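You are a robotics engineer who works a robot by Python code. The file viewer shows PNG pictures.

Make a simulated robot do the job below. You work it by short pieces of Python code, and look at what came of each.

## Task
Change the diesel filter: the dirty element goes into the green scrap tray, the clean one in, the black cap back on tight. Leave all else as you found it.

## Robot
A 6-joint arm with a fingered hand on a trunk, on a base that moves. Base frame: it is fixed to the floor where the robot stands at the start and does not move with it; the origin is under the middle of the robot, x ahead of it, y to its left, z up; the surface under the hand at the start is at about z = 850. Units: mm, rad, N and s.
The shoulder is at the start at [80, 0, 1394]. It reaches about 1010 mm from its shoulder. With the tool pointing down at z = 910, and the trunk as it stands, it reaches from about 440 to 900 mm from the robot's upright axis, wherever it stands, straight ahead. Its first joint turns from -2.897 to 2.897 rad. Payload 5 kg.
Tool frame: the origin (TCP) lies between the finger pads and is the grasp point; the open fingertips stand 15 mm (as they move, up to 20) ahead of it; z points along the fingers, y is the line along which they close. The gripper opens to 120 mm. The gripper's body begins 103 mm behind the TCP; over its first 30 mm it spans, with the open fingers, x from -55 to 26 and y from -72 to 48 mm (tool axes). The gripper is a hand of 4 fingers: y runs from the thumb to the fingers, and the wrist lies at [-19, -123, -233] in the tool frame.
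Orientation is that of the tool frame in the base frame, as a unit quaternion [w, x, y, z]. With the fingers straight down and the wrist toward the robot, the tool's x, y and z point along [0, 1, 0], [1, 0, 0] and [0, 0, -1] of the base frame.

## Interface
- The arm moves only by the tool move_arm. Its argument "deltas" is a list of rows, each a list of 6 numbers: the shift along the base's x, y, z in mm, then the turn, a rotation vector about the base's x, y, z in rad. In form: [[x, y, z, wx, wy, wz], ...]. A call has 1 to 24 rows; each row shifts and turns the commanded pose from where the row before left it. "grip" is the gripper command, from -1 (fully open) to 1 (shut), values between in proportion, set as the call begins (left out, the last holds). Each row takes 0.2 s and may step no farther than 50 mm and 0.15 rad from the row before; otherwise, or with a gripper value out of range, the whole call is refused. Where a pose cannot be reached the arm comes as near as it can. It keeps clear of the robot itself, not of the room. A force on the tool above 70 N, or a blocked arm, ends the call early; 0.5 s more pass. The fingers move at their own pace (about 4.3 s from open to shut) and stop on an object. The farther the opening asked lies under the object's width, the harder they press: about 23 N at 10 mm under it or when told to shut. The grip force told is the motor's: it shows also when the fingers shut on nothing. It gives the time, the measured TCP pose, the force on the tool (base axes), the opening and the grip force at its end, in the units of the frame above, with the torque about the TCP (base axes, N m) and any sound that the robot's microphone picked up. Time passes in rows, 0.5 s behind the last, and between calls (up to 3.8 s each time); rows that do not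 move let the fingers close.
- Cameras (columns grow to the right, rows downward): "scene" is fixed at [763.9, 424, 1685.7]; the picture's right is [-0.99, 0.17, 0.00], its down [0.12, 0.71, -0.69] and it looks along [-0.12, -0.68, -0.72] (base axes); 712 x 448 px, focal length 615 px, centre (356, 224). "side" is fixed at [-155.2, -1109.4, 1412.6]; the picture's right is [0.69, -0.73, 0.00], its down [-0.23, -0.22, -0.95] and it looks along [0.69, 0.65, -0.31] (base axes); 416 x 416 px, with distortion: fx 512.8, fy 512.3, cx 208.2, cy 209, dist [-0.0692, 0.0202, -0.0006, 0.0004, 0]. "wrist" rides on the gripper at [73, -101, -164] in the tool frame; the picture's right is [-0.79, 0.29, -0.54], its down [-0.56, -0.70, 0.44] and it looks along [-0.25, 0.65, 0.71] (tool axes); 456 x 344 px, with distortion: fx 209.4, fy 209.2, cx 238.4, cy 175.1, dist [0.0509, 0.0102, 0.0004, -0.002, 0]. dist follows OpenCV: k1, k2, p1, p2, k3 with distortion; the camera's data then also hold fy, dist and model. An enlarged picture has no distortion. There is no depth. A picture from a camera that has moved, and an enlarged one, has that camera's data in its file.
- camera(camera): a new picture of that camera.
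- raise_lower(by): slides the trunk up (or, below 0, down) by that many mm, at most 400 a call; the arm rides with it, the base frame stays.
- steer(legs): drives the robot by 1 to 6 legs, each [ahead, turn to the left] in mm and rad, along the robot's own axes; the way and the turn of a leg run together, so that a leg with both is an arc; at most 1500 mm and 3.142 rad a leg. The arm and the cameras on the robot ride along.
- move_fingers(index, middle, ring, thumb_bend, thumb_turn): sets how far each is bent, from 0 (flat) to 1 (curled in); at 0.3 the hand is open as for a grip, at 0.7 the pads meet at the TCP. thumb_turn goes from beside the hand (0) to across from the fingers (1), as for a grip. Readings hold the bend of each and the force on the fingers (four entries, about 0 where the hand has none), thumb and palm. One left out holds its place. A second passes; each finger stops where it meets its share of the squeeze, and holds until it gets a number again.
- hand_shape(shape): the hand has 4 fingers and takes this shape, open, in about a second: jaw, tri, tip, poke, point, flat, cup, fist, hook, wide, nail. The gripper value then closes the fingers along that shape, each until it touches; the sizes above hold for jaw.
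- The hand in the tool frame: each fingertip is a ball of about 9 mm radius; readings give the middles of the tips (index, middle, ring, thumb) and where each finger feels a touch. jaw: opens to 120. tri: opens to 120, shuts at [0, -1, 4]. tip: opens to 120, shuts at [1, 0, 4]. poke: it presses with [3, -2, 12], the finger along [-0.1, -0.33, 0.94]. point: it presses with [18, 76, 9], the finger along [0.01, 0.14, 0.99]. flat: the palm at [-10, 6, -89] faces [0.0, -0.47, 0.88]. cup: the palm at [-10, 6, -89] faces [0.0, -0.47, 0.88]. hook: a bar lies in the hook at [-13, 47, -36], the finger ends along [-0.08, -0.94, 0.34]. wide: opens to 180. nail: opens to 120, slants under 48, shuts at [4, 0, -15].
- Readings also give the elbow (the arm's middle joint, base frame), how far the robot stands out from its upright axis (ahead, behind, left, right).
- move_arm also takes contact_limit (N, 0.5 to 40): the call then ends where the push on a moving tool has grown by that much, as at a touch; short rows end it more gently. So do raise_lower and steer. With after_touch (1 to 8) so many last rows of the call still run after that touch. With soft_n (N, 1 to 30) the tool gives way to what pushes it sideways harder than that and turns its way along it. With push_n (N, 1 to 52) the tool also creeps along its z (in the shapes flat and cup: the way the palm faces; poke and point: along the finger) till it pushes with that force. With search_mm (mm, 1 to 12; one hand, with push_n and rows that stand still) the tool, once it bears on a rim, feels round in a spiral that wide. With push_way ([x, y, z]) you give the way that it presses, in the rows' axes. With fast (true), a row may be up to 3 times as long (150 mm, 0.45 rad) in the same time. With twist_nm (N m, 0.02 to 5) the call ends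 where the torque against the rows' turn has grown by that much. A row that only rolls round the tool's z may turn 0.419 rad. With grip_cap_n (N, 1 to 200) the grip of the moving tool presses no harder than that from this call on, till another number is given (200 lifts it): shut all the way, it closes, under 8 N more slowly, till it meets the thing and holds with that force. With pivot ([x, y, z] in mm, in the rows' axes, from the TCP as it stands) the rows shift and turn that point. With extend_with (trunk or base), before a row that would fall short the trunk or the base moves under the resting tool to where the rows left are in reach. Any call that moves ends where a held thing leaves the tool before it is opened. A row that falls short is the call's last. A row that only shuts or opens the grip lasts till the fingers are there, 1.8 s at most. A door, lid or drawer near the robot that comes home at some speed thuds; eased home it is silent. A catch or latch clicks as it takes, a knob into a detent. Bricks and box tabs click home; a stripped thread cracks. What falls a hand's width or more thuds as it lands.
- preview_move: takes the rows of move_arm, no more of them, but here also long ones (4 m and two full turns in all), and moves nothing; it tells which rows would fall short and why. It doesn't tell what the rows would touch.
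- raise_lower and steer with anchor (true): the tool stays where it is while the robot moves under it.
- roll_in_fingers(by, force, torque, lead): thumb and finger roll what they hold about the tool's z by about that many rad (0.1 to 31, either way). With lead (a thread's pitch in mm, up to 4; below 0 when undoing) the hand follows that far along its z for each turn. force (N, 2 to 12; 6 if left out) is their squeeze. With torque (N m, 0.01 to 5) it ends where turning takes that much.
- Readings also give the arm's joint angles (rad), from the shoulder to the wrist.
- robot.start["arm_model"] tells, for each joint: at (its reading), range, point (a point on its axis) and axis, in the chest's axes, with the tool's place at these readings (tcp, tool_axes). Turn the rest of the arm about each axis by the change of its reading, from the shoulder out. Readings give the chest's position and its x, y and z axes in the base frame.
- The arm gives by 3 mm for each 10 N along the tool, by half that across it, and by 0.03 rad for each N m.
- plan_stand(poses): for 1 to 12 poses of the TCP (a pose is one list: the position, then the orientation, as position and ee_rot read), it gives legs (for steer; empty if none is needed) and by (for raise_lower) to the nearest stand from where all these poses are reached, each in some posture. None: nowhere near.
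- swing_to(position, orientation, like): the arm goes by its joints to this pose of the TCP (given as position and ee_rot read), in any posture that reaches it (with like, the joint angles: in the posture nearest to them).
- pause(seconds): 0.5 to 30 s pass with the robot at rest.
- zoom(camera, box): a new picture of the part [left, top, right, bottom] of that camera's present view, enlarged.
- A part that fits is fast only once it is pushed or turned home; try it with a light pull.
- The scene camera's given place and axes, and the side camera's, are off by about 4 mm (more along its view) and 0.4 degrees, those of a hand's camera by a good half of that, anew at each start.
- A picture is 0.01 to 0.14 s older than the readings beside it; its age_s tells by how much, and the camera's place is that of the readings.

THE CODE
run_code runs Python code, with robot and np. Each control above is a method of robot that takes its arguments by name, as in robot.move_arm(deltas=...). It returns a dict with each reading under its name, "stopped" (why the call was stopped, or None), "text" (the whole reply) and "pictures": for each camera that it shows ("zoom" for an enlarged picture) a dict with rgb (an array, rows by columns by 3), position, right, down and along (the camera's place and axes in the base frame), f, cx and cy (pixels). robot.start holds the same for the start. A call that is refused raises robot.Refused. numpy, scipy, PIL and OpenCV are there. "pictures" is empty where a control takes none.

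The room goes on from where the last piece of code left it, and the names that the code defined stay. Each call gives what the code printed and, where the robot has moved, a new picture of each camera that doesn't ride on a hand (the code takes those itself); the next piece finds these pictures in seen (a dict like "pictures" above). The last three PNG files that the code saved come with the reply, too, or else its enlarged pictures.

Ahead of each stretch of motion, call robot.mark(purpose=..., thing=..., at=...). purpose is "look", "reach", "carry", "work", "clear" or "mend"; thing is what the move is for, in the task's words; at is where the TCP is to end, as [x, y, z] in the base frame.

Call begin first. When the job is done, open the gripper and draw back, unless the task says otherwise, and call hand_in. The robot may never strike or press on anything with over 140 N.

Request:
begin()

```text
The code runs in /workdir/runs/start0.
clock: 0.0
position: [703.8, 118.0, 1121.5]
ee_rot: [0.0, 0.707, 0.707, 0.0]
contact_force: [-0.3, 0.1, 0.3]
moment: [-0.01, 0.0, -0.04]
gripper_width: 119.6
finger_force: 0.0
shape: jaw
bend: [0.3, 0.3, 0.3, 0.3, 0.97]
finger forces: [0.0, 0.0, 0.0, 0.0, 0.0, 0.0]
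fingertips: [[7.4, 68.0, 4.2], [-13.9, 68.9, 4.8], [-35.8, 68.2, -0.6], [-0.2, -69.4, 1.8]]
joint angles: [-0.194, 0.67, 0.0, 1.855, -0.122, -1.887, 0.117]
elbow: [355.7, 51.6, 1098.0]
trunk travel left (down, up): [-673.0, 167.0]
robot x, y, heading: [2.7, -3.0, 0.005]
stands out: [797.0, 296.0, 338.0, 338.0]
chest position: [1.3, 0.1, 1393.6]
chest axes: [[1.0, 0.0, -0.0001], [0.0, 1.0, 0.0], [0.0001, 0.0, 1.0]]
at 0 s; pictures: scene, side
```

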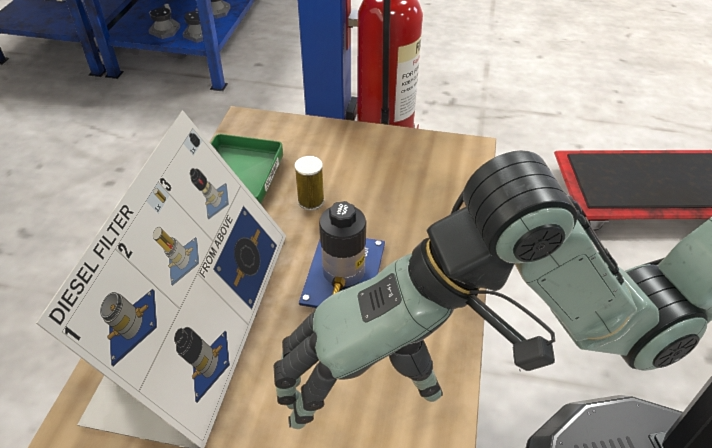

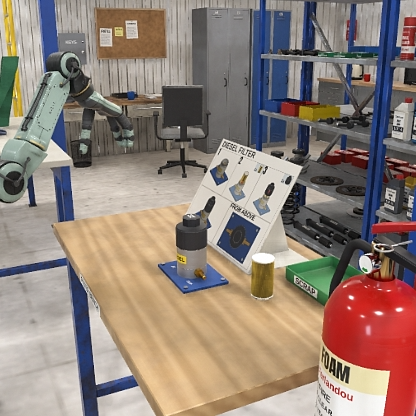

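```python
print(robot.start.keys())
print(robot.start['arm_model'])
from PIL import Image
def save(p,name,s=1):
    im=Image.fromarray(np.asarray(p['rgb']).astype(np.uint8))
    if s!=1: im=im.resize((int(im.width*s),int(im.height*s)),Image.LANCZOS)
    im.save(name)
z1=robot.zoom(camera='scene',box=[30,100,300,448])
z2=robot.zoom(camera='side',box=[180,130,310,280])
z3=robot.zoom(camera='scene',box=[270,140,410,320])
for z in (z1,z2,z3):
    p=z['pictures']['zoom']; print({k:(v if k!='rgb' else v.shape) for k,v in p.items()})
print(z1['text'])
```

```text
dict_keys(['stopped', 'text', 'clock', 'position', 'ee_rot', 'contact_force', 'moment', 'gripper_width', 'finger_force', 'shape', 'bend', 'finger forces', 'fingertips', 'joint angles', 'elbow', 'trunk travel left (down, up)', 'robot x, y, heading', 'stands out', 'chest position', 'chest axes', 'pictures', 'arm_model'])
{'at': [-0.19443, 0.67056, 0.0, 1.85459, -0.12252, -1.88635, 0.11764], 'range': [[-2.86234, 2.86234], [-1.15192, 2.16421], [0.0, 0.0], [0.03491, 2.56563], [-2.86234, 2.86234], [-2.00713, 2.00713], [-3.00197, 3.00197]], 'point': [[79.9, -0.1, 105.1], [79.9, -0.1, 0.1], [154.3, 14.6, -95.6], [357.9, 54.7, -294.8], [450.5, 72.9, -228.4], [581.6, 98.7, -39.8], [623.7, 98.7, -95.7]], 'axis': [[0.0001, 0.0, -1.0], [0.1932, -0.9812, 0.0], [0.0, 0.0, 0.0], [0.1932, -0.9812, 0.0], [0.5671, 0.1116, 0.816], [0.0939, -0.9931, 0.0706], [0.6018, 0.0002, -0.7986]], 'slides': [False, False, False, False, False, False, False], 'tcp': [704.5, 118.2, -272.8], 'tool_axes': [[-0.0001, 1.0, 0.0001], [1.0, 0.0001, 0.0], [0.0, 0.0001, -1.0]]}
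{'position': array([ 763.9,  424. , 1685.7]), 'right': array([-0.9856,  0.1689,  0.    ]), 'down': array([ 0.1216,  0.7097, -0.6939]), 'along': array([-0.1172, -0.6839, -0.7201]), 'f': 792.3, 'cx': 458.3, 'cy': 159.6, 'age_s': 0.118, 'rgb': (448, 712, 3)}
{'position': array([ -155.2, -1109.4,  1412.6]), 'right': array([ 0.6873, -0.7263,  0.    ]), 'down': array([-0.2281, -0.2158, -0.9494]), 'along': array([ 0.6896,  0.6526, -0.314 ]), 'f': 1414.4, 'cx': 105.9, 'cy': 218.9, 'age_s': 0.112, 'rgb': (416, 416, 3)}
{'position': array([ 763.9,  424. , 1685.7]), 'right': array([-0.9856,  0.1689,  0.    ]), 'down': array([ 0.1216,  0.7097, -0.6939]), 'along': array([-0.1172, -0.6839, -0.7201]), 'f': 1531.7, 'cx': 395.8, 'cy': 209.1, 'age_s': 0.118, 'rgb': (448, 712, 3)}
1.29 times; it has an f, cx and cy of its own
at 0 s; pictures: 002_zoom.png, 003_zoom.png, 004_zoom.png
```

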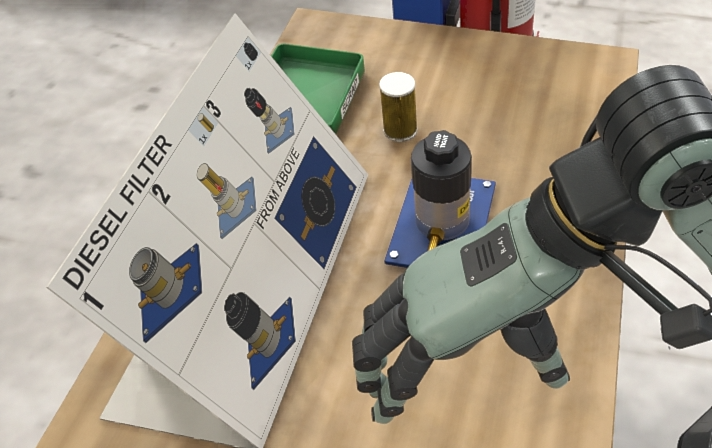

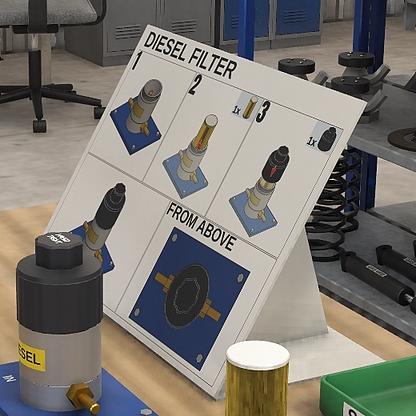

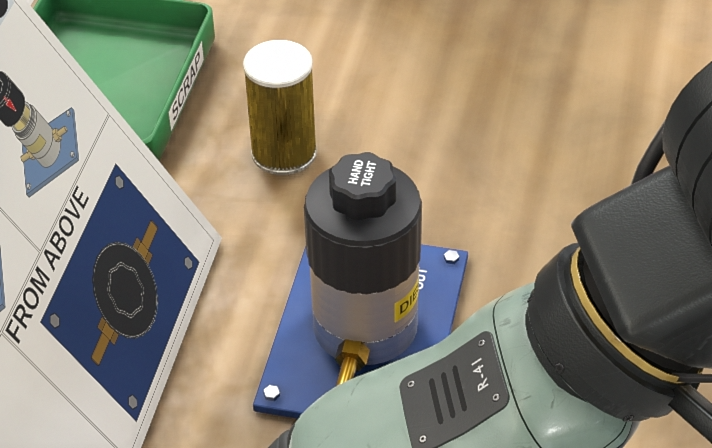

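```python
Z={}
def zm(name,cam,box):
    z=robot.zoom(camera=cam,box=box); p=z['pictures']['zoom']; Z[name]=p
    print(name,z['text'].split('\n')[0],p['f'],p['cx'],p['cy'])
    return p
save(zm('sA','side',[155,205,245,295]),'a.png',2)
save(zm('sB','side',[235,235,325,325]),'b.png',2)
save(zm('cA','scene',[285,190,404,310]),'c.png',2)
```

```text
sA 4.60 times; it has an f, cx and cy of its own 2359.8 245.7 18.5
sB 4.57 times; it has an f, cx and cy of its own 2344.9 -122.4 -119.0
cA 3.73 times; it has an f, cx and cy of its own 2297.6 398.9 126.9
at 0 s; pictures: a.png, b.png, c.png
```

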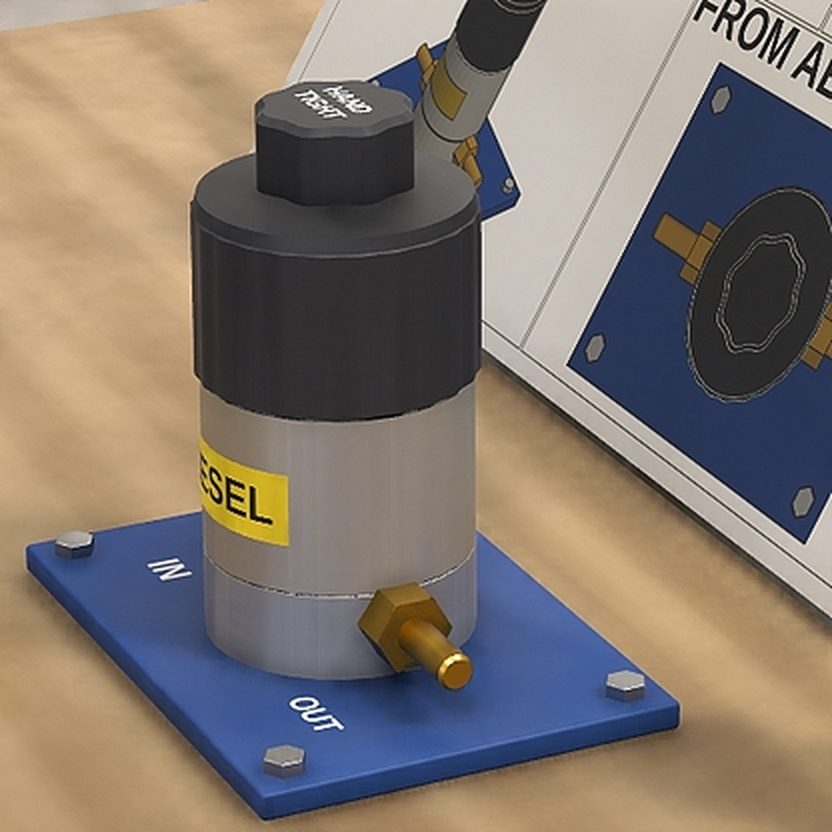

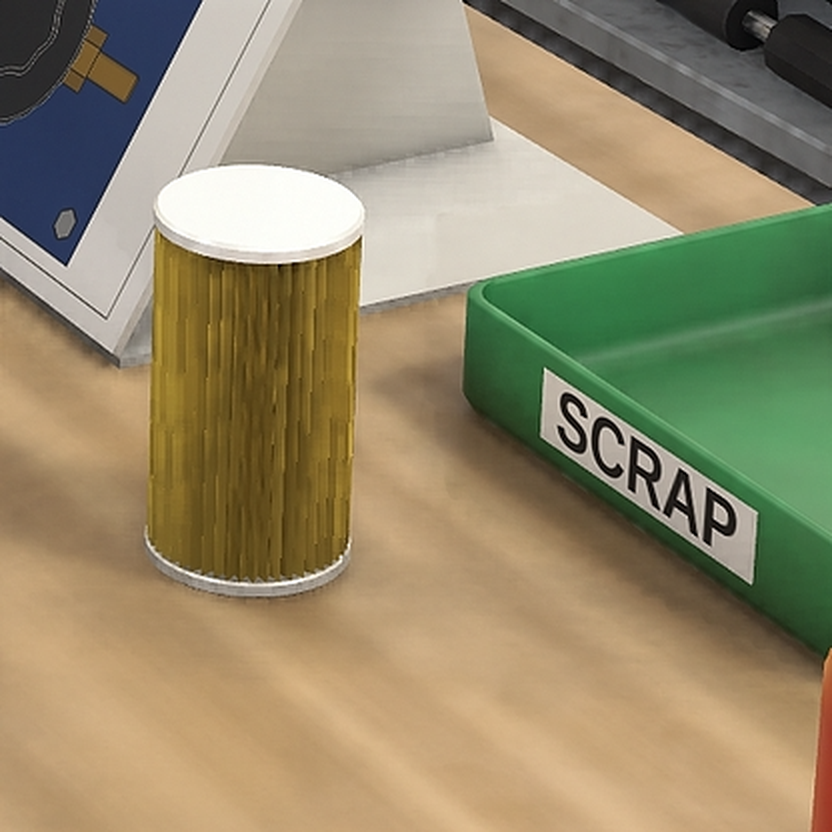

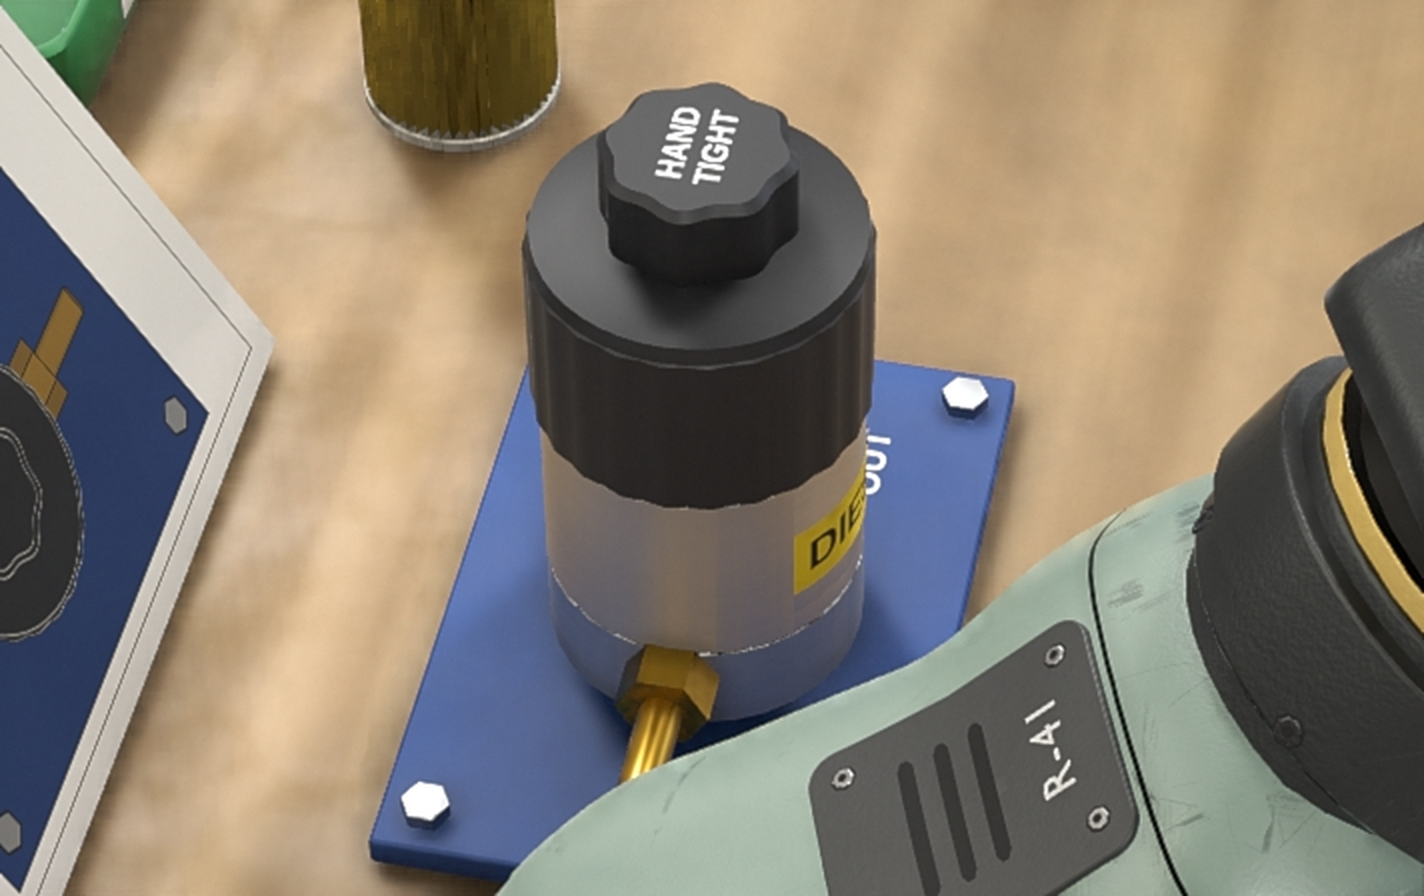

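```python
w=robot.camera(camera='wrist'); p=w['pictures']['wrist']; Z['w0']=p
print({k:(v if k!='rgb' else v.shape) for k,v in p.items()})
save(p,'a.png',2)
save(zm('card1','side',[205,140,300,235]),'b.png',2)
save(zm('card2','scene',[90,120,290,380]),'c.png',2)
```

```text
{'position': array([ 603. ,  191.8, 1285.2]), 'right': array([ 0.2887, -0.7892,  0.5422]), 'down': array([-0.7012, -0.5598, -0.4414]), 'along': array([ 0.6519, -0.2527, -0.715 ]), 'f': 209.4, 'cx': 238.4, 'cy': 175.1, 'fy': 209.2, 'dist': array([ 0.0509,  0.0102,  0.0004, -0.002 ,  0.    ]), 'model': 'radial', 'age_s': 0.099, 'rgb': (344, 456, 3)}
card1 4.36 times; it has an f, cx and cy of its own 2237.3 14.1 302.1
card2 1.72 times; it has an f, cx and cy of its own 1060.4 613.4 179.2
at 0 s; pictures: a.png, b.png, c.png
```

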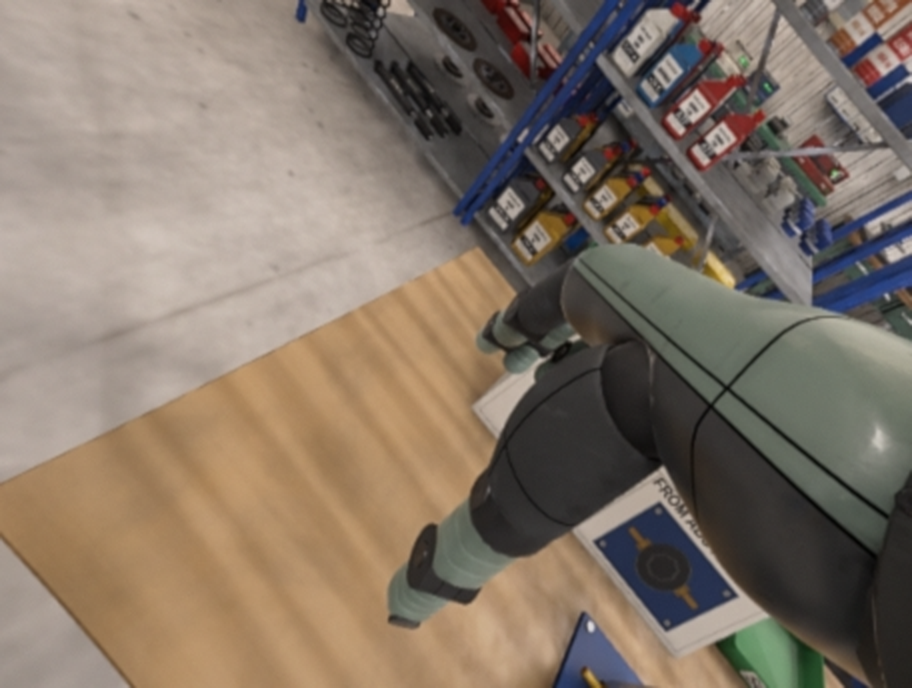

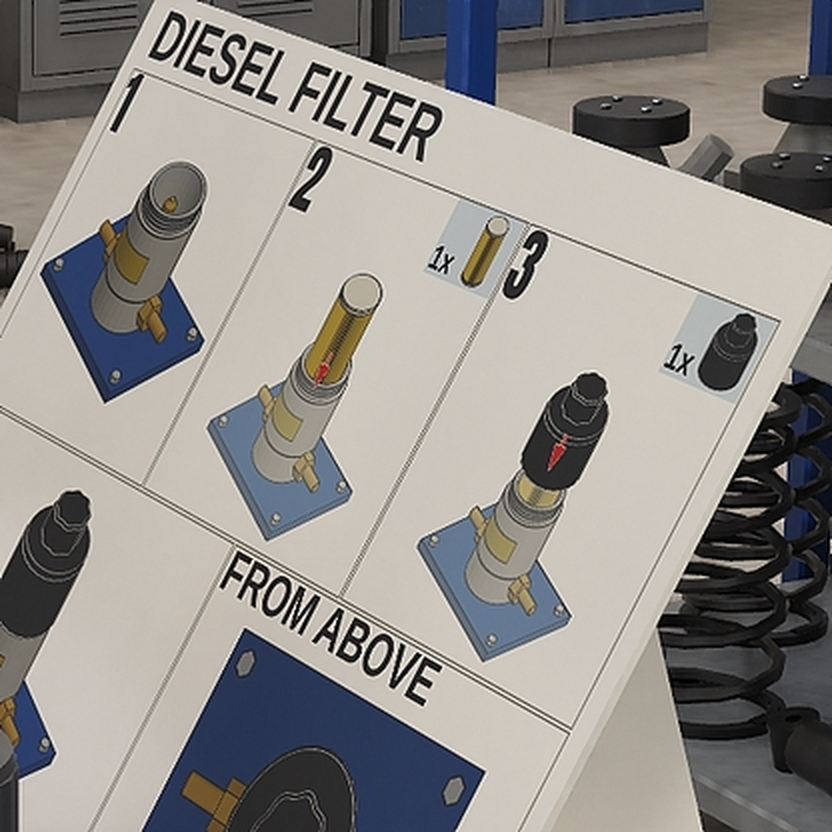

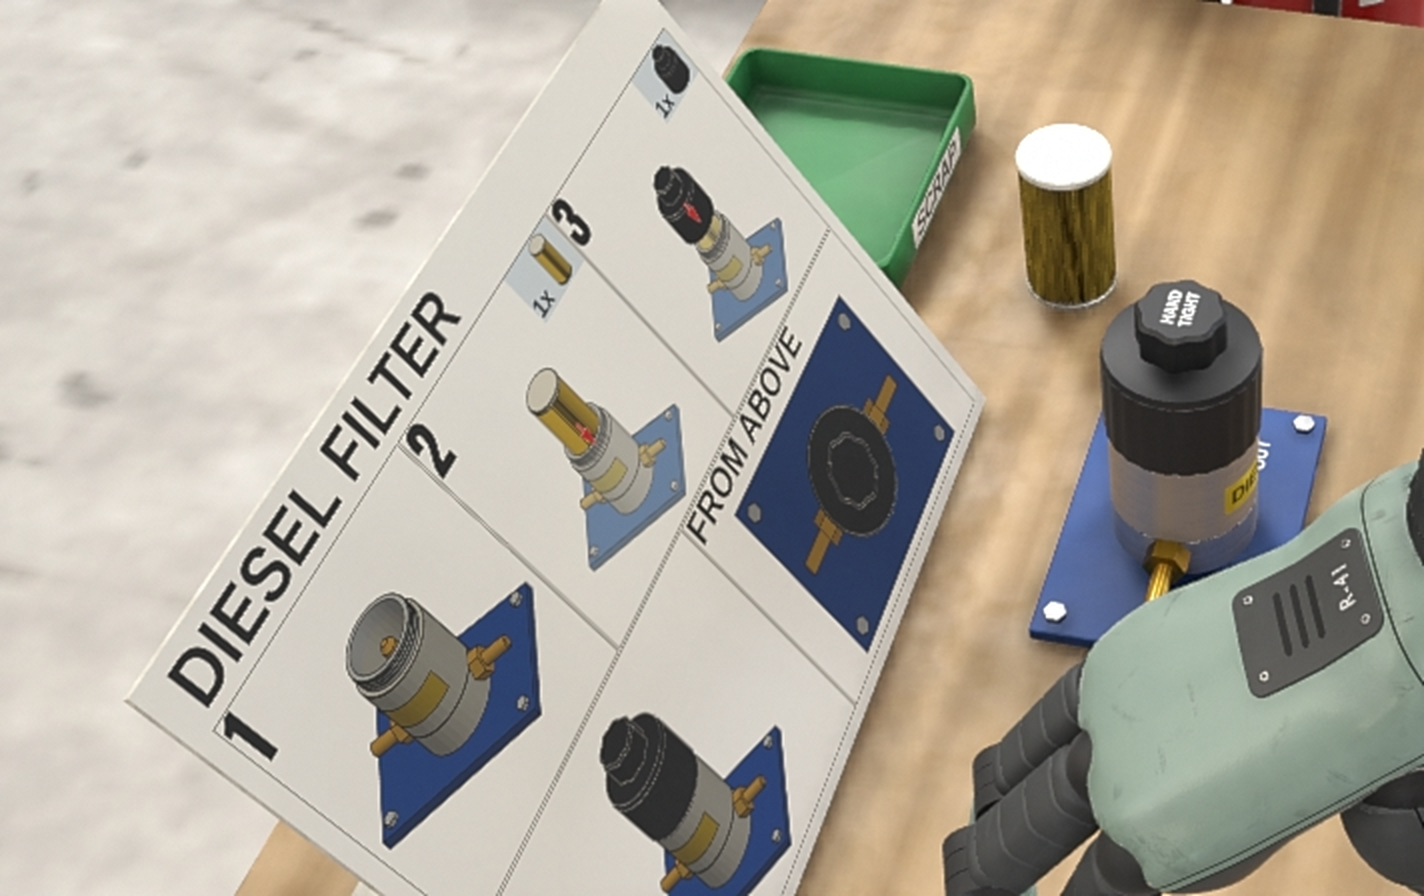

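```python
def ray(p,u,v,s=2):
    u=(u+0.5)/s-0.5 if s!=1 else u; v=(v+0.5)/s-0.5 if s!=1 else v
    d=np.array(p['right'])*(u-p['cx'])/p['f']+np.array(p['down'])*(v-p['cy'])/p['f']+np.array(p['along'])
    return np.array(p['position'],float),d/np.linalg.norm(d)
def tri(*rs):
    A=np.zeros((3,3));b=np.zeros(3)
    for o,d in rs:
        M=np.eye(3)-np.outer(d,d);A+=M;b+=M@o
    x=np.linalg.solve(A,b)
    return x.round(1),[round(float(np.linalg.norm(np.cross(x-o,d))),1) for o,d in rs]
def onz(r,z):
    o,d=r;return (o+d*(z-o[2])/d[2]).round(1)
def proj(p,X,s=2):
    X=np.asarray(X,float)-np.array(p['position'])
    z=X@np.array(p['along'])
    u=p['cx']+p['f']*(X@np.array(p['right']))/z; v=p['cy']+p['f']*(X@np.array(p['down']))/z
    return np.stack([(u+.5)*s-.5,(v+.5)*s-.5],-1)
sA,cA,sB,c2=Z['sA'],Z['cA'],Z['sB'],Z['card2']
print('knob top',tri(ray(sA,334,104),ray(cA,697,146)))
print('bolt OUT near robot',tri(ray(sA,284,755),ray(cA,965,393)))
print('plate corner',tri(ray(sA,265,795),ray(cA,1014,381)))
print('elem top',tri(ray(sB,259,207),ray(c2,1063,153)))
print('card corner',tri(ray(sB,118,362),ray(c2,984,401)))
for n,(u,v) in dict(b1=(74,540),b2=(284,755),b3=(625,680)).items(): print(n,onz(ray(sA,u,v),861))
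for n,(u,v) in dict(b2=(965,393),b4=(425,801)).items(): print(n,onz(ray(cA,u,v),861))
save(zm('cB','scene',[205,125,335,215]),'a.png',2)
save(zm('sC','side',[280,235,380,335]),'b.png',2)
save(zm('sH','side',[60,80,150,170]),'c.png',2)
```

```text
knob top (array([ 671.1, -264.7, 1001.5]), [4.2, 4.2])
bolt OUT near robot (array([ 599.7, -315.6,  854.7]), [4.5, 4.5])
plate corner (array([ 586.5, -321.7,  850.3]), [4.9, 4.9])
elem top (array([ 707.1, -459.6,  938. ]), [5.5, 5.5])
card corner (array([ 765.6, -369.6,  846. ]), [5.2, 5.2])
b1 [ 648.1 -187.2  861. ]
b2 [ 596.6 -325.   861. ]
b3 [ 688.5 -359.3  861. ]
b2 [ 597.8 -306.4  861. ]
b4 [ 740.6 -206.   861. ]
cB 4.98 times; it has an f, cx and cy of its own 3063.5 784.1 492.8
sC 4.08 times; it has an f, cx and cy of its own 2094.1 -293.7 -105.9
sH 4.55 times; it has an f, cx and cy of its own 2332.2 680.9 593.1
at 0 s; pictures: a.png, b.png, c.png
```

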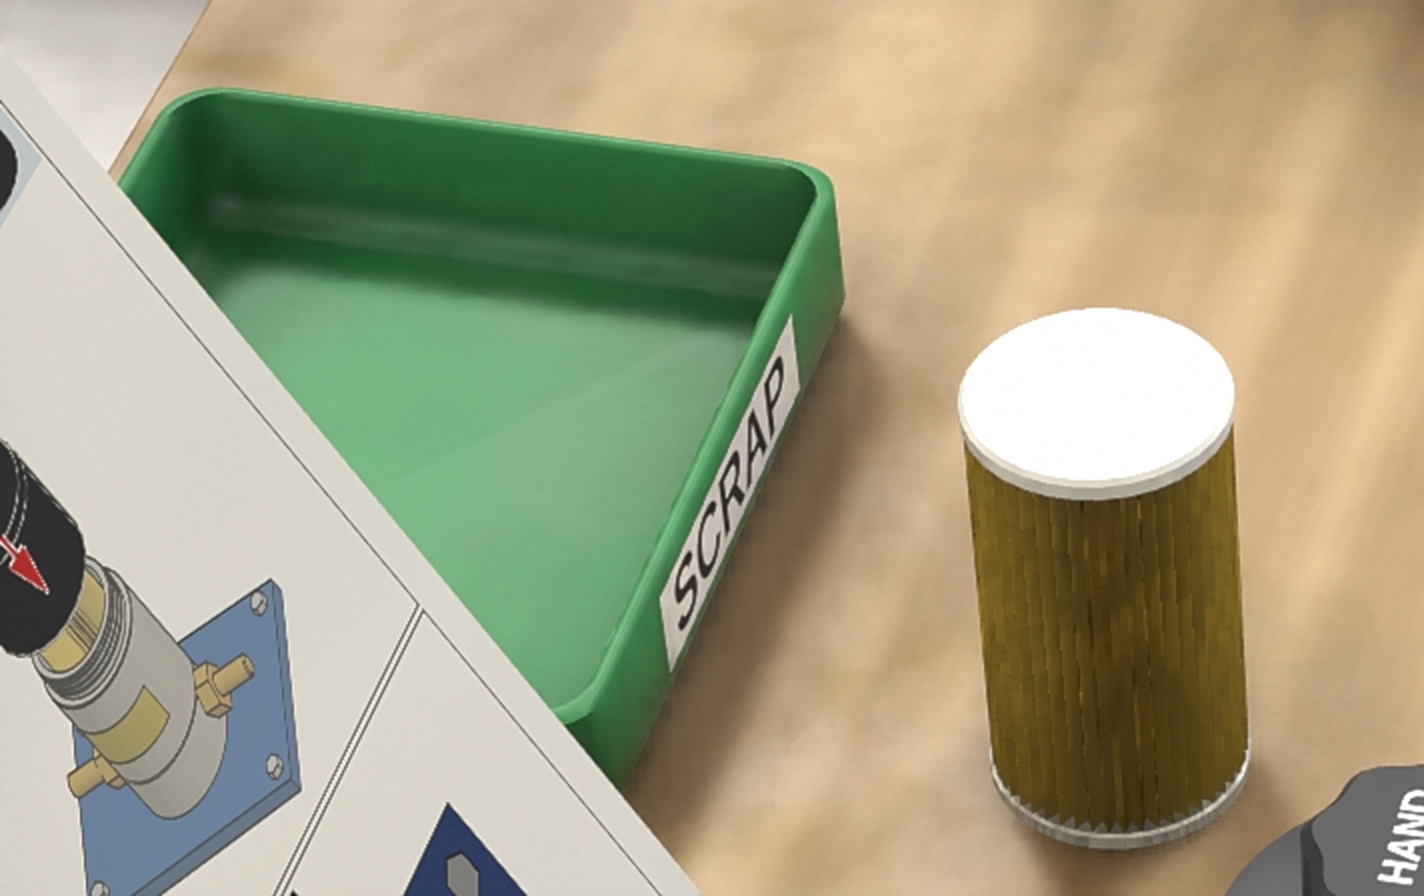

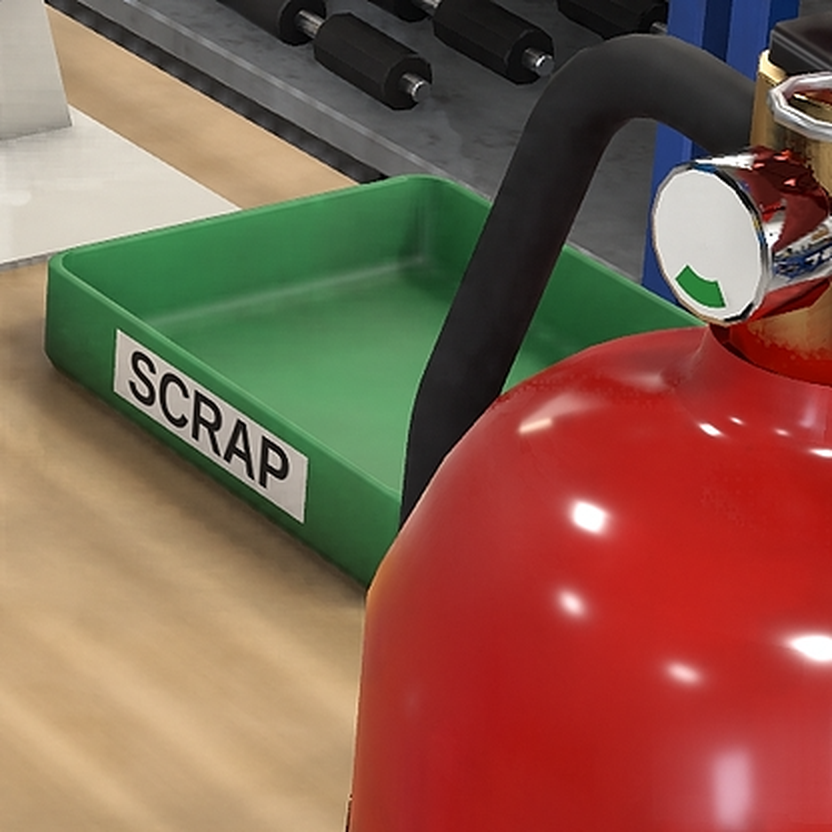

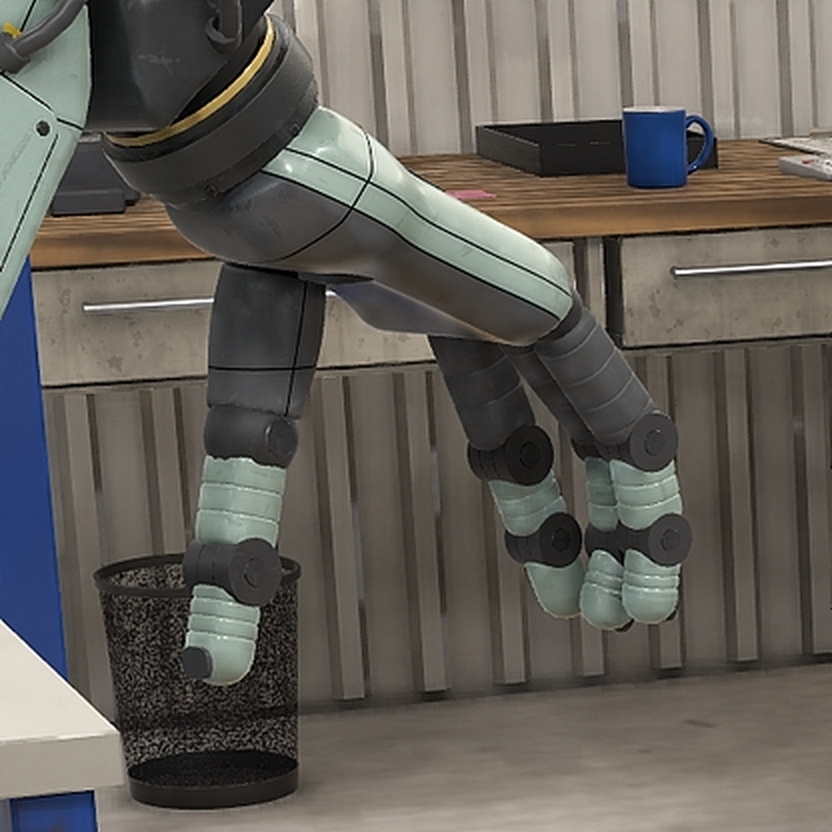

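```python
from scipy.spatial.transform import Rotation as Rot
from PIL import ImageDraw
def Rq(q): return Rot.from_quat([q[1],q[2],q[3],q[0]])
def tips(r): return np.array(r['position'])+Rq(r['ee_rot']).apply(np.array(r['fingertips']))
def overlay(p,pts,name,rad=9,s=2,extra=None):
    im=Image.fromarray(np.asarray(p['rgb']).astype(np.uint8)); im=im.resize((im.width*s,im.height*s),Image.LANCZOS)
    d=ImageDraw.Draw(im)
    for X in pts:
        u,v=proj(p,X,s); rr=rad*s*p['f']/((np.array(X)-p['position'])@p['along'])
        d.ellipse([u-rr,v-rr,u+rr,v+rr],outline=(255,0,0)); d.point([u,v],fill=(255,0,0))
    if extra is not None:
        for L in extra:
            d.line([tuple(x) for x in proj(p,L,s)],fill=(255,0,255))
    im.save(name)
T=tips(robot.start);print(T)
overlay(Z['sH'],T,'a.png')
zm('cH','scene',[265,335,455,445]); overlay(Z['cH'],T,'b.png')
print(proj(Z['sH'],T),proj(Z['cH'],T))
cB,sC=Z['cB'],Z['sC']
print('label TL',tri(ray(sC,118,329),ray(cB,660,594)))
print('label TR',tri(ray(sC,308,456),ray(cB,792,316)))
print('elem top',tri(ray(sB,259,207),ray(cB,1096,394)))
print('tray corner',tri(ray(sC,52,258),ray(cB,578,722)))
for uv in [(190,88),(830,170),(580,730)]: print(onz(ray(cB,*uv),884))
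for uv in [(42,256),(418,170)]: print(onz(ray(sC,*uv),884))
```

```text
[[ 771.8  125.4 1117.3]
 [ 772.7  104.1 1116.7]
 [ 772.    82.2 1122.1]
 [ 634.4  117.8 1119.7]]
cH 3.75 times; it has an f, cx and cy of its own 2306.3 341.0 -391.4
[[574.56966152 587.47129336]
 [617.02457692 597.50254047]
 [656.58880486 590.32291781]
 [230.96871985 645.22161999]] [[ 244.12539436  599.06697285]
 [ 221.56435983  459.0234058 ]
 [ 207.89472249  297.38078688]
 [1236.4375215   382.88207462]]
label TL (array([ 793.3, -489.6,  873.4]), [5.9, 5.9])
label TR (array([ 761.4, -572.8,  872.7]), [7.2, 7.2])
elem top (array([ 707. , -459.4,  937.8]), [5.8, 5.8])
tray corner (array([ 811.8, -452.1,  877.6]), [6.8, 6.8])
[ 876.4 -646.8  884. ]
[ 745.3 -596.3  884. ]
[ 806.5 -435.4  884. ]
[ 810.7 -455.5  884. ]
[ 945.4 -503.9  884. ]
at 0 s; pictures: a.png, b.png
```

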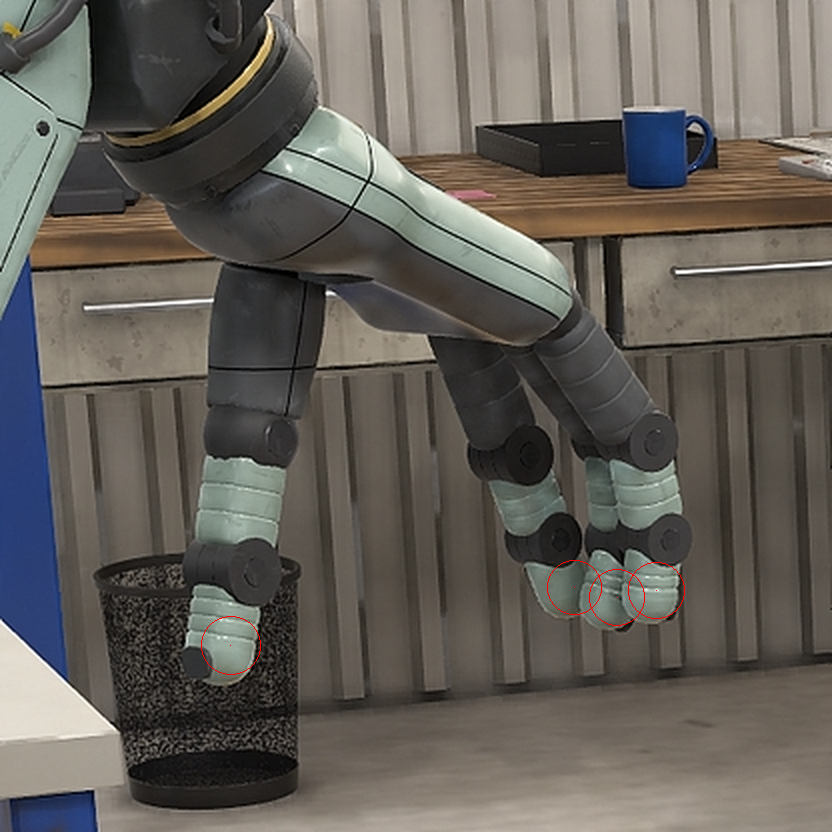

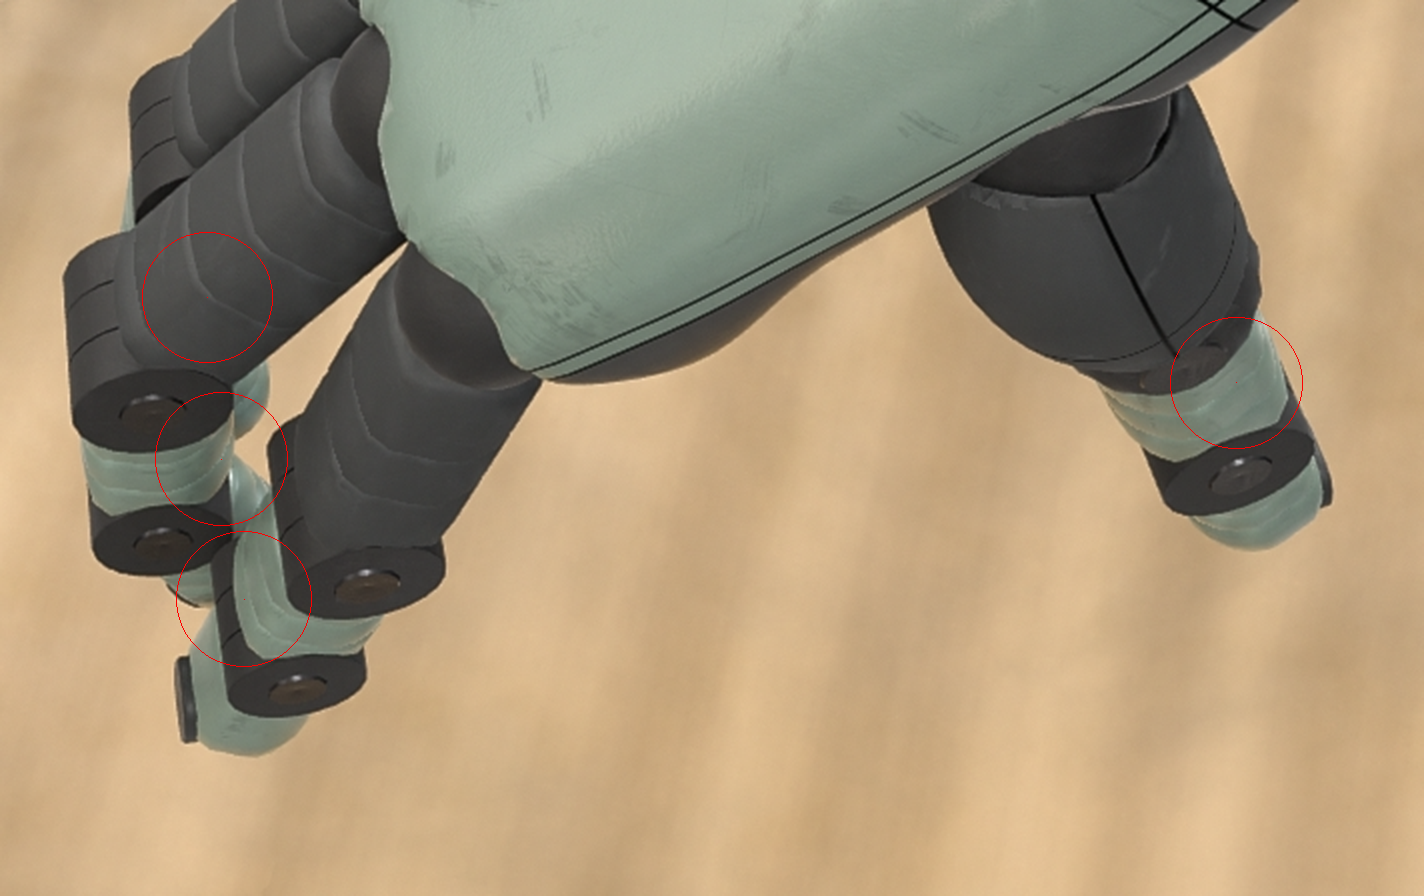

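```python
from scipy.optimize import least_squares
AM=robot.start['arm_model']
q0=np.array(AM['at']);RNG=np.array(AM['range']);PT=np.array(AM['point']);AX=np.array(AM['axis'])
TCP0=np.array(AM['tcp']);RT0=np.array(AM['tool_axes']).T
IDX=[0,1,3,4,5,6]
def fk(q,full=False):
    R=np.eye(3);t=np.zeros(3);pts={}
    for i in IDX:
        pts[i]=R@PT[i]+t
        Ri=Rot.from_rotvec(AX[i]/np.linalg.norm(AX[i])*(q[i]-q0[i])).as_matrix()
        t=t+R@(PT[i]-Ri@PT[i]);R=R@Ri
    if full: return R@TCP0+t,R@RT0,pts
    return R@TCP0+t,R@RT0
RD=np.array([[0,1,0],[1,0,0],[0,0,-1.]]).T
def Ryaw(y): return Rot.from_rotvec([0,0,y]).as_matrix()@RD
def quat(R):
    q=Rot.from_matrix(R).as_quat();return [q[3],q[0],q[1],q[2]]
def ik(P,R,chest,head,qi):
    Rc=Rot.from_rotvec([0,0,head]).as_matrix()
    Pc=Rc.T@(np.array(P)-chest);Rr=Rc.T@R
    def f(x):
        q=np.zeros(7);q[IDX]=x;p,r=fk(q)
        return np.r_[(p-Pc)/300,Rot.from_matrix(r@Rr.T).as_rotvec()]
    s=least_squares(f,np.clip(qi[IDX],RNG[IDX,0]+1e-3,RNG[IDX,1]-1e-3),bounds=(RNG[IDX,0],RNG[IDX,1]),max_nfev=40)
    q=np.zeros(7);q[IDX]=s.x
    return q,np.linalg.norm(s.fun)
def yawrange(P,chest,head,y0):
    q,e=ik(P,Ryaw(y0),chest,head,q0)
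    if e>2e-3: return None
    out=[]
    for sg in(-1,1):
        qq=q.copy();y=y0
        while abs(y-y0)<3.3:
            q2,e=ik(P,Ryaw(y+sg*.1),chest,head,qq)
            if e>2e-3:break
            qq=q2;y+=sg*.1
        out.append((round(y-y0,2),qq.round(2).tolist()))
    return out
for dz in (0,80,160):
    for dist in (560,620,680,740):
        print(dz,dist,yawrange([dist,0,990],np.array([0,0,1393.6+dz]),0,0))
S=robot.start['pictures']['scene']
for uv in [(495,139),(475,447),(232,106),(25,447)]: print(onz(ray(S,*uv,s=1),850))
print(tri(ray(S,183,111,s=1),ray(Z['card1'],835,226)))
print(tri(ray(S,37,323,s=1),ray(z2['pictures']['zoom'],147,25,s=1)))
```

```text
0 560 [(-1.0, [-0.23, 0.26, 0.0, 2.1, -0.68, -2.01, 0.83]), (1.0, [0.26, 0.33, 0.0, 1.98, 0.68, -1.99, -0.87])]
0 620 [(-1.1, [-0.21, 0.4, 0.0, 1.87, -0.69, -1.98, 0.94]), (1.2, [0.23, 0.5, 0.0, 1.69, 0.71, -1.98, -1.07])]
0 680 [(-1.3, [-0.2, 0.57, 0.0, 1.57, -0.71, -1.98, 1.16]), (1.5, [0.2, 0.72, 0.0, 1.28, 0.71, -1.99, -1.39])]
0 740 [(-1.7, [-0.19, 0.86, 0.0, 1.02, -0.68, -2.01, 1.63]), (1.9, [0.15, 1.14, 0.0, 0.43, 0.59, -1.86, -1.96])]
80 560 [(-1.3, [-0.26, 0.23, 0.0, 1.87, -0.71, -1.98, 1.23]), (1.4, [0.25, 0.34, 0.0, 1.7, 0.72, -1.99, -1.34])]
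80 620 [(-1.5, [-0.23, 0.42, 0.0, 1.58, -0.71, -2.0, 1.42]), (1.6, [0.21, 0.54, 0.0, 1.37, 0.69, -1.99, -1.55])]
80 680 [(-1.7, [-0.21, 0.63, 0.0, 1.21, -0.67, -1.99, 1.67]), (2.4, [0.1, 1.1, 0.0, 0.29, 0.39, -1.91, -2.47])]
80 740 [(-2.0, [-0.17, 1.04, 0.0, 0.41, -0.54, -1.82, 2.14]), (1.7, [0.17, 1.06, 0.0, 0.37, 0.61, -1.63, -1.9])]
160 560 [(-1.7, [-0.26, 0.29, 0.0, 1.53, -0.66, -2.0, 1.72]), (1.8, [0.22, 0.41, 0.0, 1.35, 0.64, -1.99, -1.82])]
160 620 [(-1.9, [-0.22, 0.51, 0.0, 1.19, -0.6, -2.0, 1.94]), (2.5, [0.09, 0.8, 0.0, 0.66, 0.36, -2.01, -2.53])]
160 680 [(-2.2, [-0.17, 0.89, 0.0, 0.49, -0.45, -1.84, 2.35]), (1.9, [0.17, 0.9, 0.0, 0.47, 0.56, -1.69, -2.09])]
160 740 [(-1.7, [-0.19, 0.91, 0.0, 0.45, -0.61, -1.58, 1.95]), (1.4, [0.19, 0.93, 0.0, 0.41, 0.66, -1.39, -1.73])]
[ 286.5 -571.7  850. ]
[537.1  85.  850. ]
[ 846.6 -791.7  850. ]
[1157.   -21.2  850. ]
(array([ 901.1, -420.1, 1111.1]), [5.7, 5.7])
(array([1050.8,  -31.4, 1111.8]), [1.9, 1.9])
at 0 s; pictures: none, as the robot has not moved
```

```python
poses=[[671,-268,965]+quat(Ryaw(-1.7)),[671,-268,965]+quat(Ryaw(1.0)),[707,-463,925]+quat(Ryaw(-.6)),[838,-545,930]+quat(Ryaw(-.6)),[690,-100,885]+quat(Ryaw(0))]
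print(robot.plan_stand(poses=poses)['text'])
for z in (150,250,350): print(onz(ray(S,528,437,s=1),z),onz(ray(S,565,405,s=1),z),onz(ray(S,588,218,s=1),z))
for a,t in ((120,-.55),(135,-.55)):
    ch=2*a/abs(t)*np.sin(abs(t)/2); c=np.array([ch*np.cos(t/2),ch*np.sin(t/2),0])
    for dz in (0,60,100,160):
        C=c+[0,0,1393.6+dz]
        yr=yawrange([671,-268,965],C,t,-.38)
        print(a,t,dz,[x[0] for x in yr],[ (ik(P,Ryaw(-.6),C,t,q0)[0][3].round(2),round(ik(P,Ryaw(-.6),C,t,q0)[1],3)) for P in ([835,-540,930],[671,-268,1070])])
```

```text
legs: [[0.0, -0.588], [270.4, 0.0], [0.0, 0.588]]
by: 100.0
[ 203.2 -201.4  150. ] [  72.4 -270.3  150. ] [-290.9 -926.1  150. ]
[ 239.7 -160.7  250. ] [ 117.4 -225.   250. ] [-222.2 -838.2  250. ]
[ 276.3 -119.9  350. ] [ 162.4 -179.8  350. ] [-153.5 -750.3  350. ]
120 -0.55 0 [-1.2, 1.3] [(np.float64(0.81), np.float64(0.0)), (np.float64(2.2), np.float64(0.0))]
120 -0.55 60 [-1.4, 1.6] [(np.float64(0.56), np.float64(0.0)), (np.float64(2.14), np.float64(0.0))]
120 -0.55 100 [-1.6, 1.8] [(np.float64(0.21), np.float64(0.015)), (np.float64(2.09), np.float64(0.0))]
120 -0.55 160 [-2.0, 3.0] [(np.float64(0.21), np.float64(0.101)), (np.float64(1.99), np.float64(0.0))]
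135 -0.55 0 [-1.2, 1.2] [(np.float64(0.91), np.float64(0.0)), (np.float64(2.25), np.float64(0.0))]
135 -0.55 60 [-1.4, 1.5] [(np.float64(0.72), np.float64(0.0)), (np.float64(2.19), np.float64(0.0))]
135 -0.55 100 [-1.6, 1.7] [(np.float64(0.49), np.float64(0.0)), (np.float64(2.14), np.float64(0.0))]
135 -0.55 160 [-1.9, 2.3] [(np.float64(0.21), np.float64(0.065)), (np.float64(2.04), np.float64(0.0))]
at 0 s; pictures: scene, side
```

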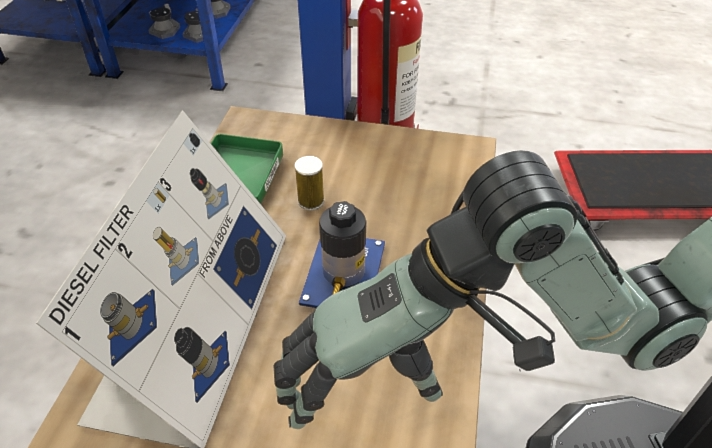

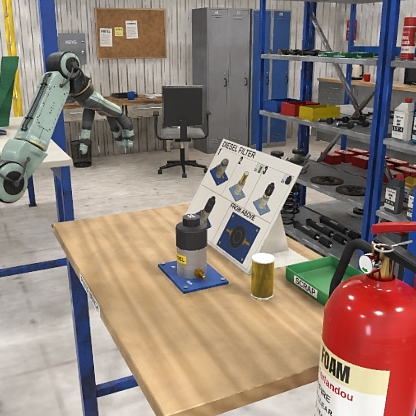

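```python
def show(r,keys=('stopped','clock','position','ee_rot','contact_force','moment','gripper_width','finger_force','finger forces','fingertips','joint angles')):
    for k in keys: print(k,r.get(k))
def yaw_of(r):
    R=Rq(r['ee_rot']).as_matrix()@RD.T
    return float(np.arctan2(R[1,0],R[0,0]))
robot.mark(purpose='reach',thing='black cap',at=[790,-303,1211])
r=robot.raise_lower(by=90); print(r['stopped'],r['position'])
r=robot.steer(legs=[[135,-0.55]]); print(r['text'])
```

```text
None [705.0, 118.0, 1209.9]
clock: 3.9
position: [788.2, -298.3, 1211.0]
ee_rot: [0.0, 0.872, 0.49, 0.0]
contact_force: [-0.4, -0.3, -0.7]
moment: [0.0, -0.01, 0.0]
gripper_width: 119.8
finger_force: 0.0
shape: jaw
bend: [0.3, 0.3, 0.3, 0.3, 0.97]
finger forces: [0.0, 0.0, 0.0, 0.1, 0.0, 0.0]
fingertips: [[7.4, 68.0, 4.2], [-13.9, 68.9, 4.8], [-35.8, 68.2, -0.6], [-0.3, -70.3, 2.3]]
joint angles: [-0.194, 0.672, 0.0, 1.854, -0.122, -1.887, 0.117]
elbow: [460.4, -175.4, 1188.9]
trunk travel left (down, up): [-763.0, 77.0]
robot x, y, heading: [127.0, -37.6, -0.547]
stands out: [796.0, 296.0, 338.0, 338.0]
chest position: [124.4, -33.4, 1484.0]
chest axes: [[0.8543, -0.5197, 0.0009], [0.5197, 0.8543, -0.0005], [-0.0006, 0.0009, 1.0]]
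at 4 s; pictures: scene, side
```

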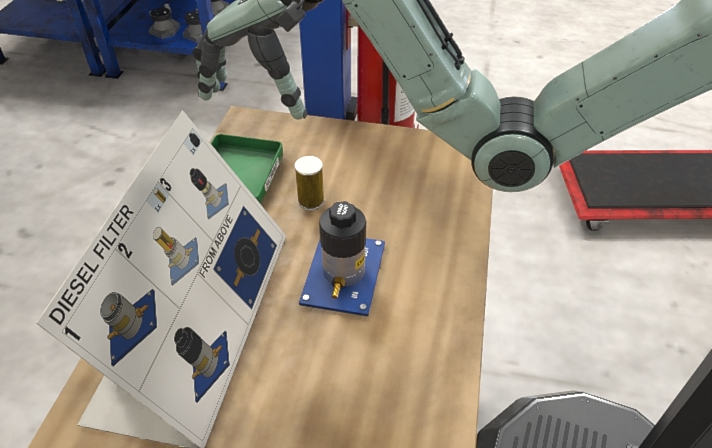

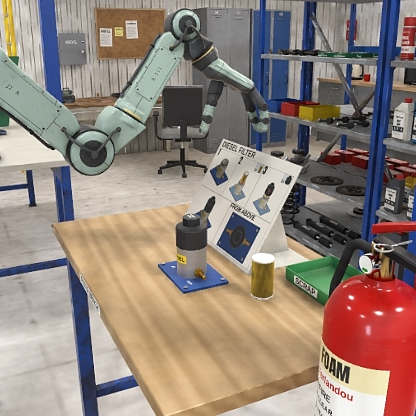

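```python
r1=r
T1=tips(r1)
zm('cH1','scene',[185,45,315,125]); overlay(Z['cH1'],T1,'a.png')
zm('sH1','side',[195,80,275,160]); overlay(Z['sH1'],T1,'b.png')
print(proj(Z['cH1'],T1),proj(Z['sH1'],T1))
save(zm('cA1','scene',[285,195,404,320]),'c.png',2)
```

```text
cH1 5.48 times; it has an f, cx and cy of its own 3370.7 936.6 985.3
sH1 5.15 times; it has an f, cx and cy of its own 2642.2 69.3 668.5
[[ 190.39935897  458.26084523]
 [ 273.23317718  373.51268644]
 [ 358.97762834  251.21991589]
 [1209.50816338  648.74814485]] [[651.40492122 492.93516933]
 [686.60381531 509.41509527]
 [718.27608252 501.35788635]
 [102.69614725 515.40206391]]
cA1 3.58 times; it has an f, cx and cy of its own 2205.7 397.2 103.9
at 4 s; pictures: a.png, b.png, c.png
```

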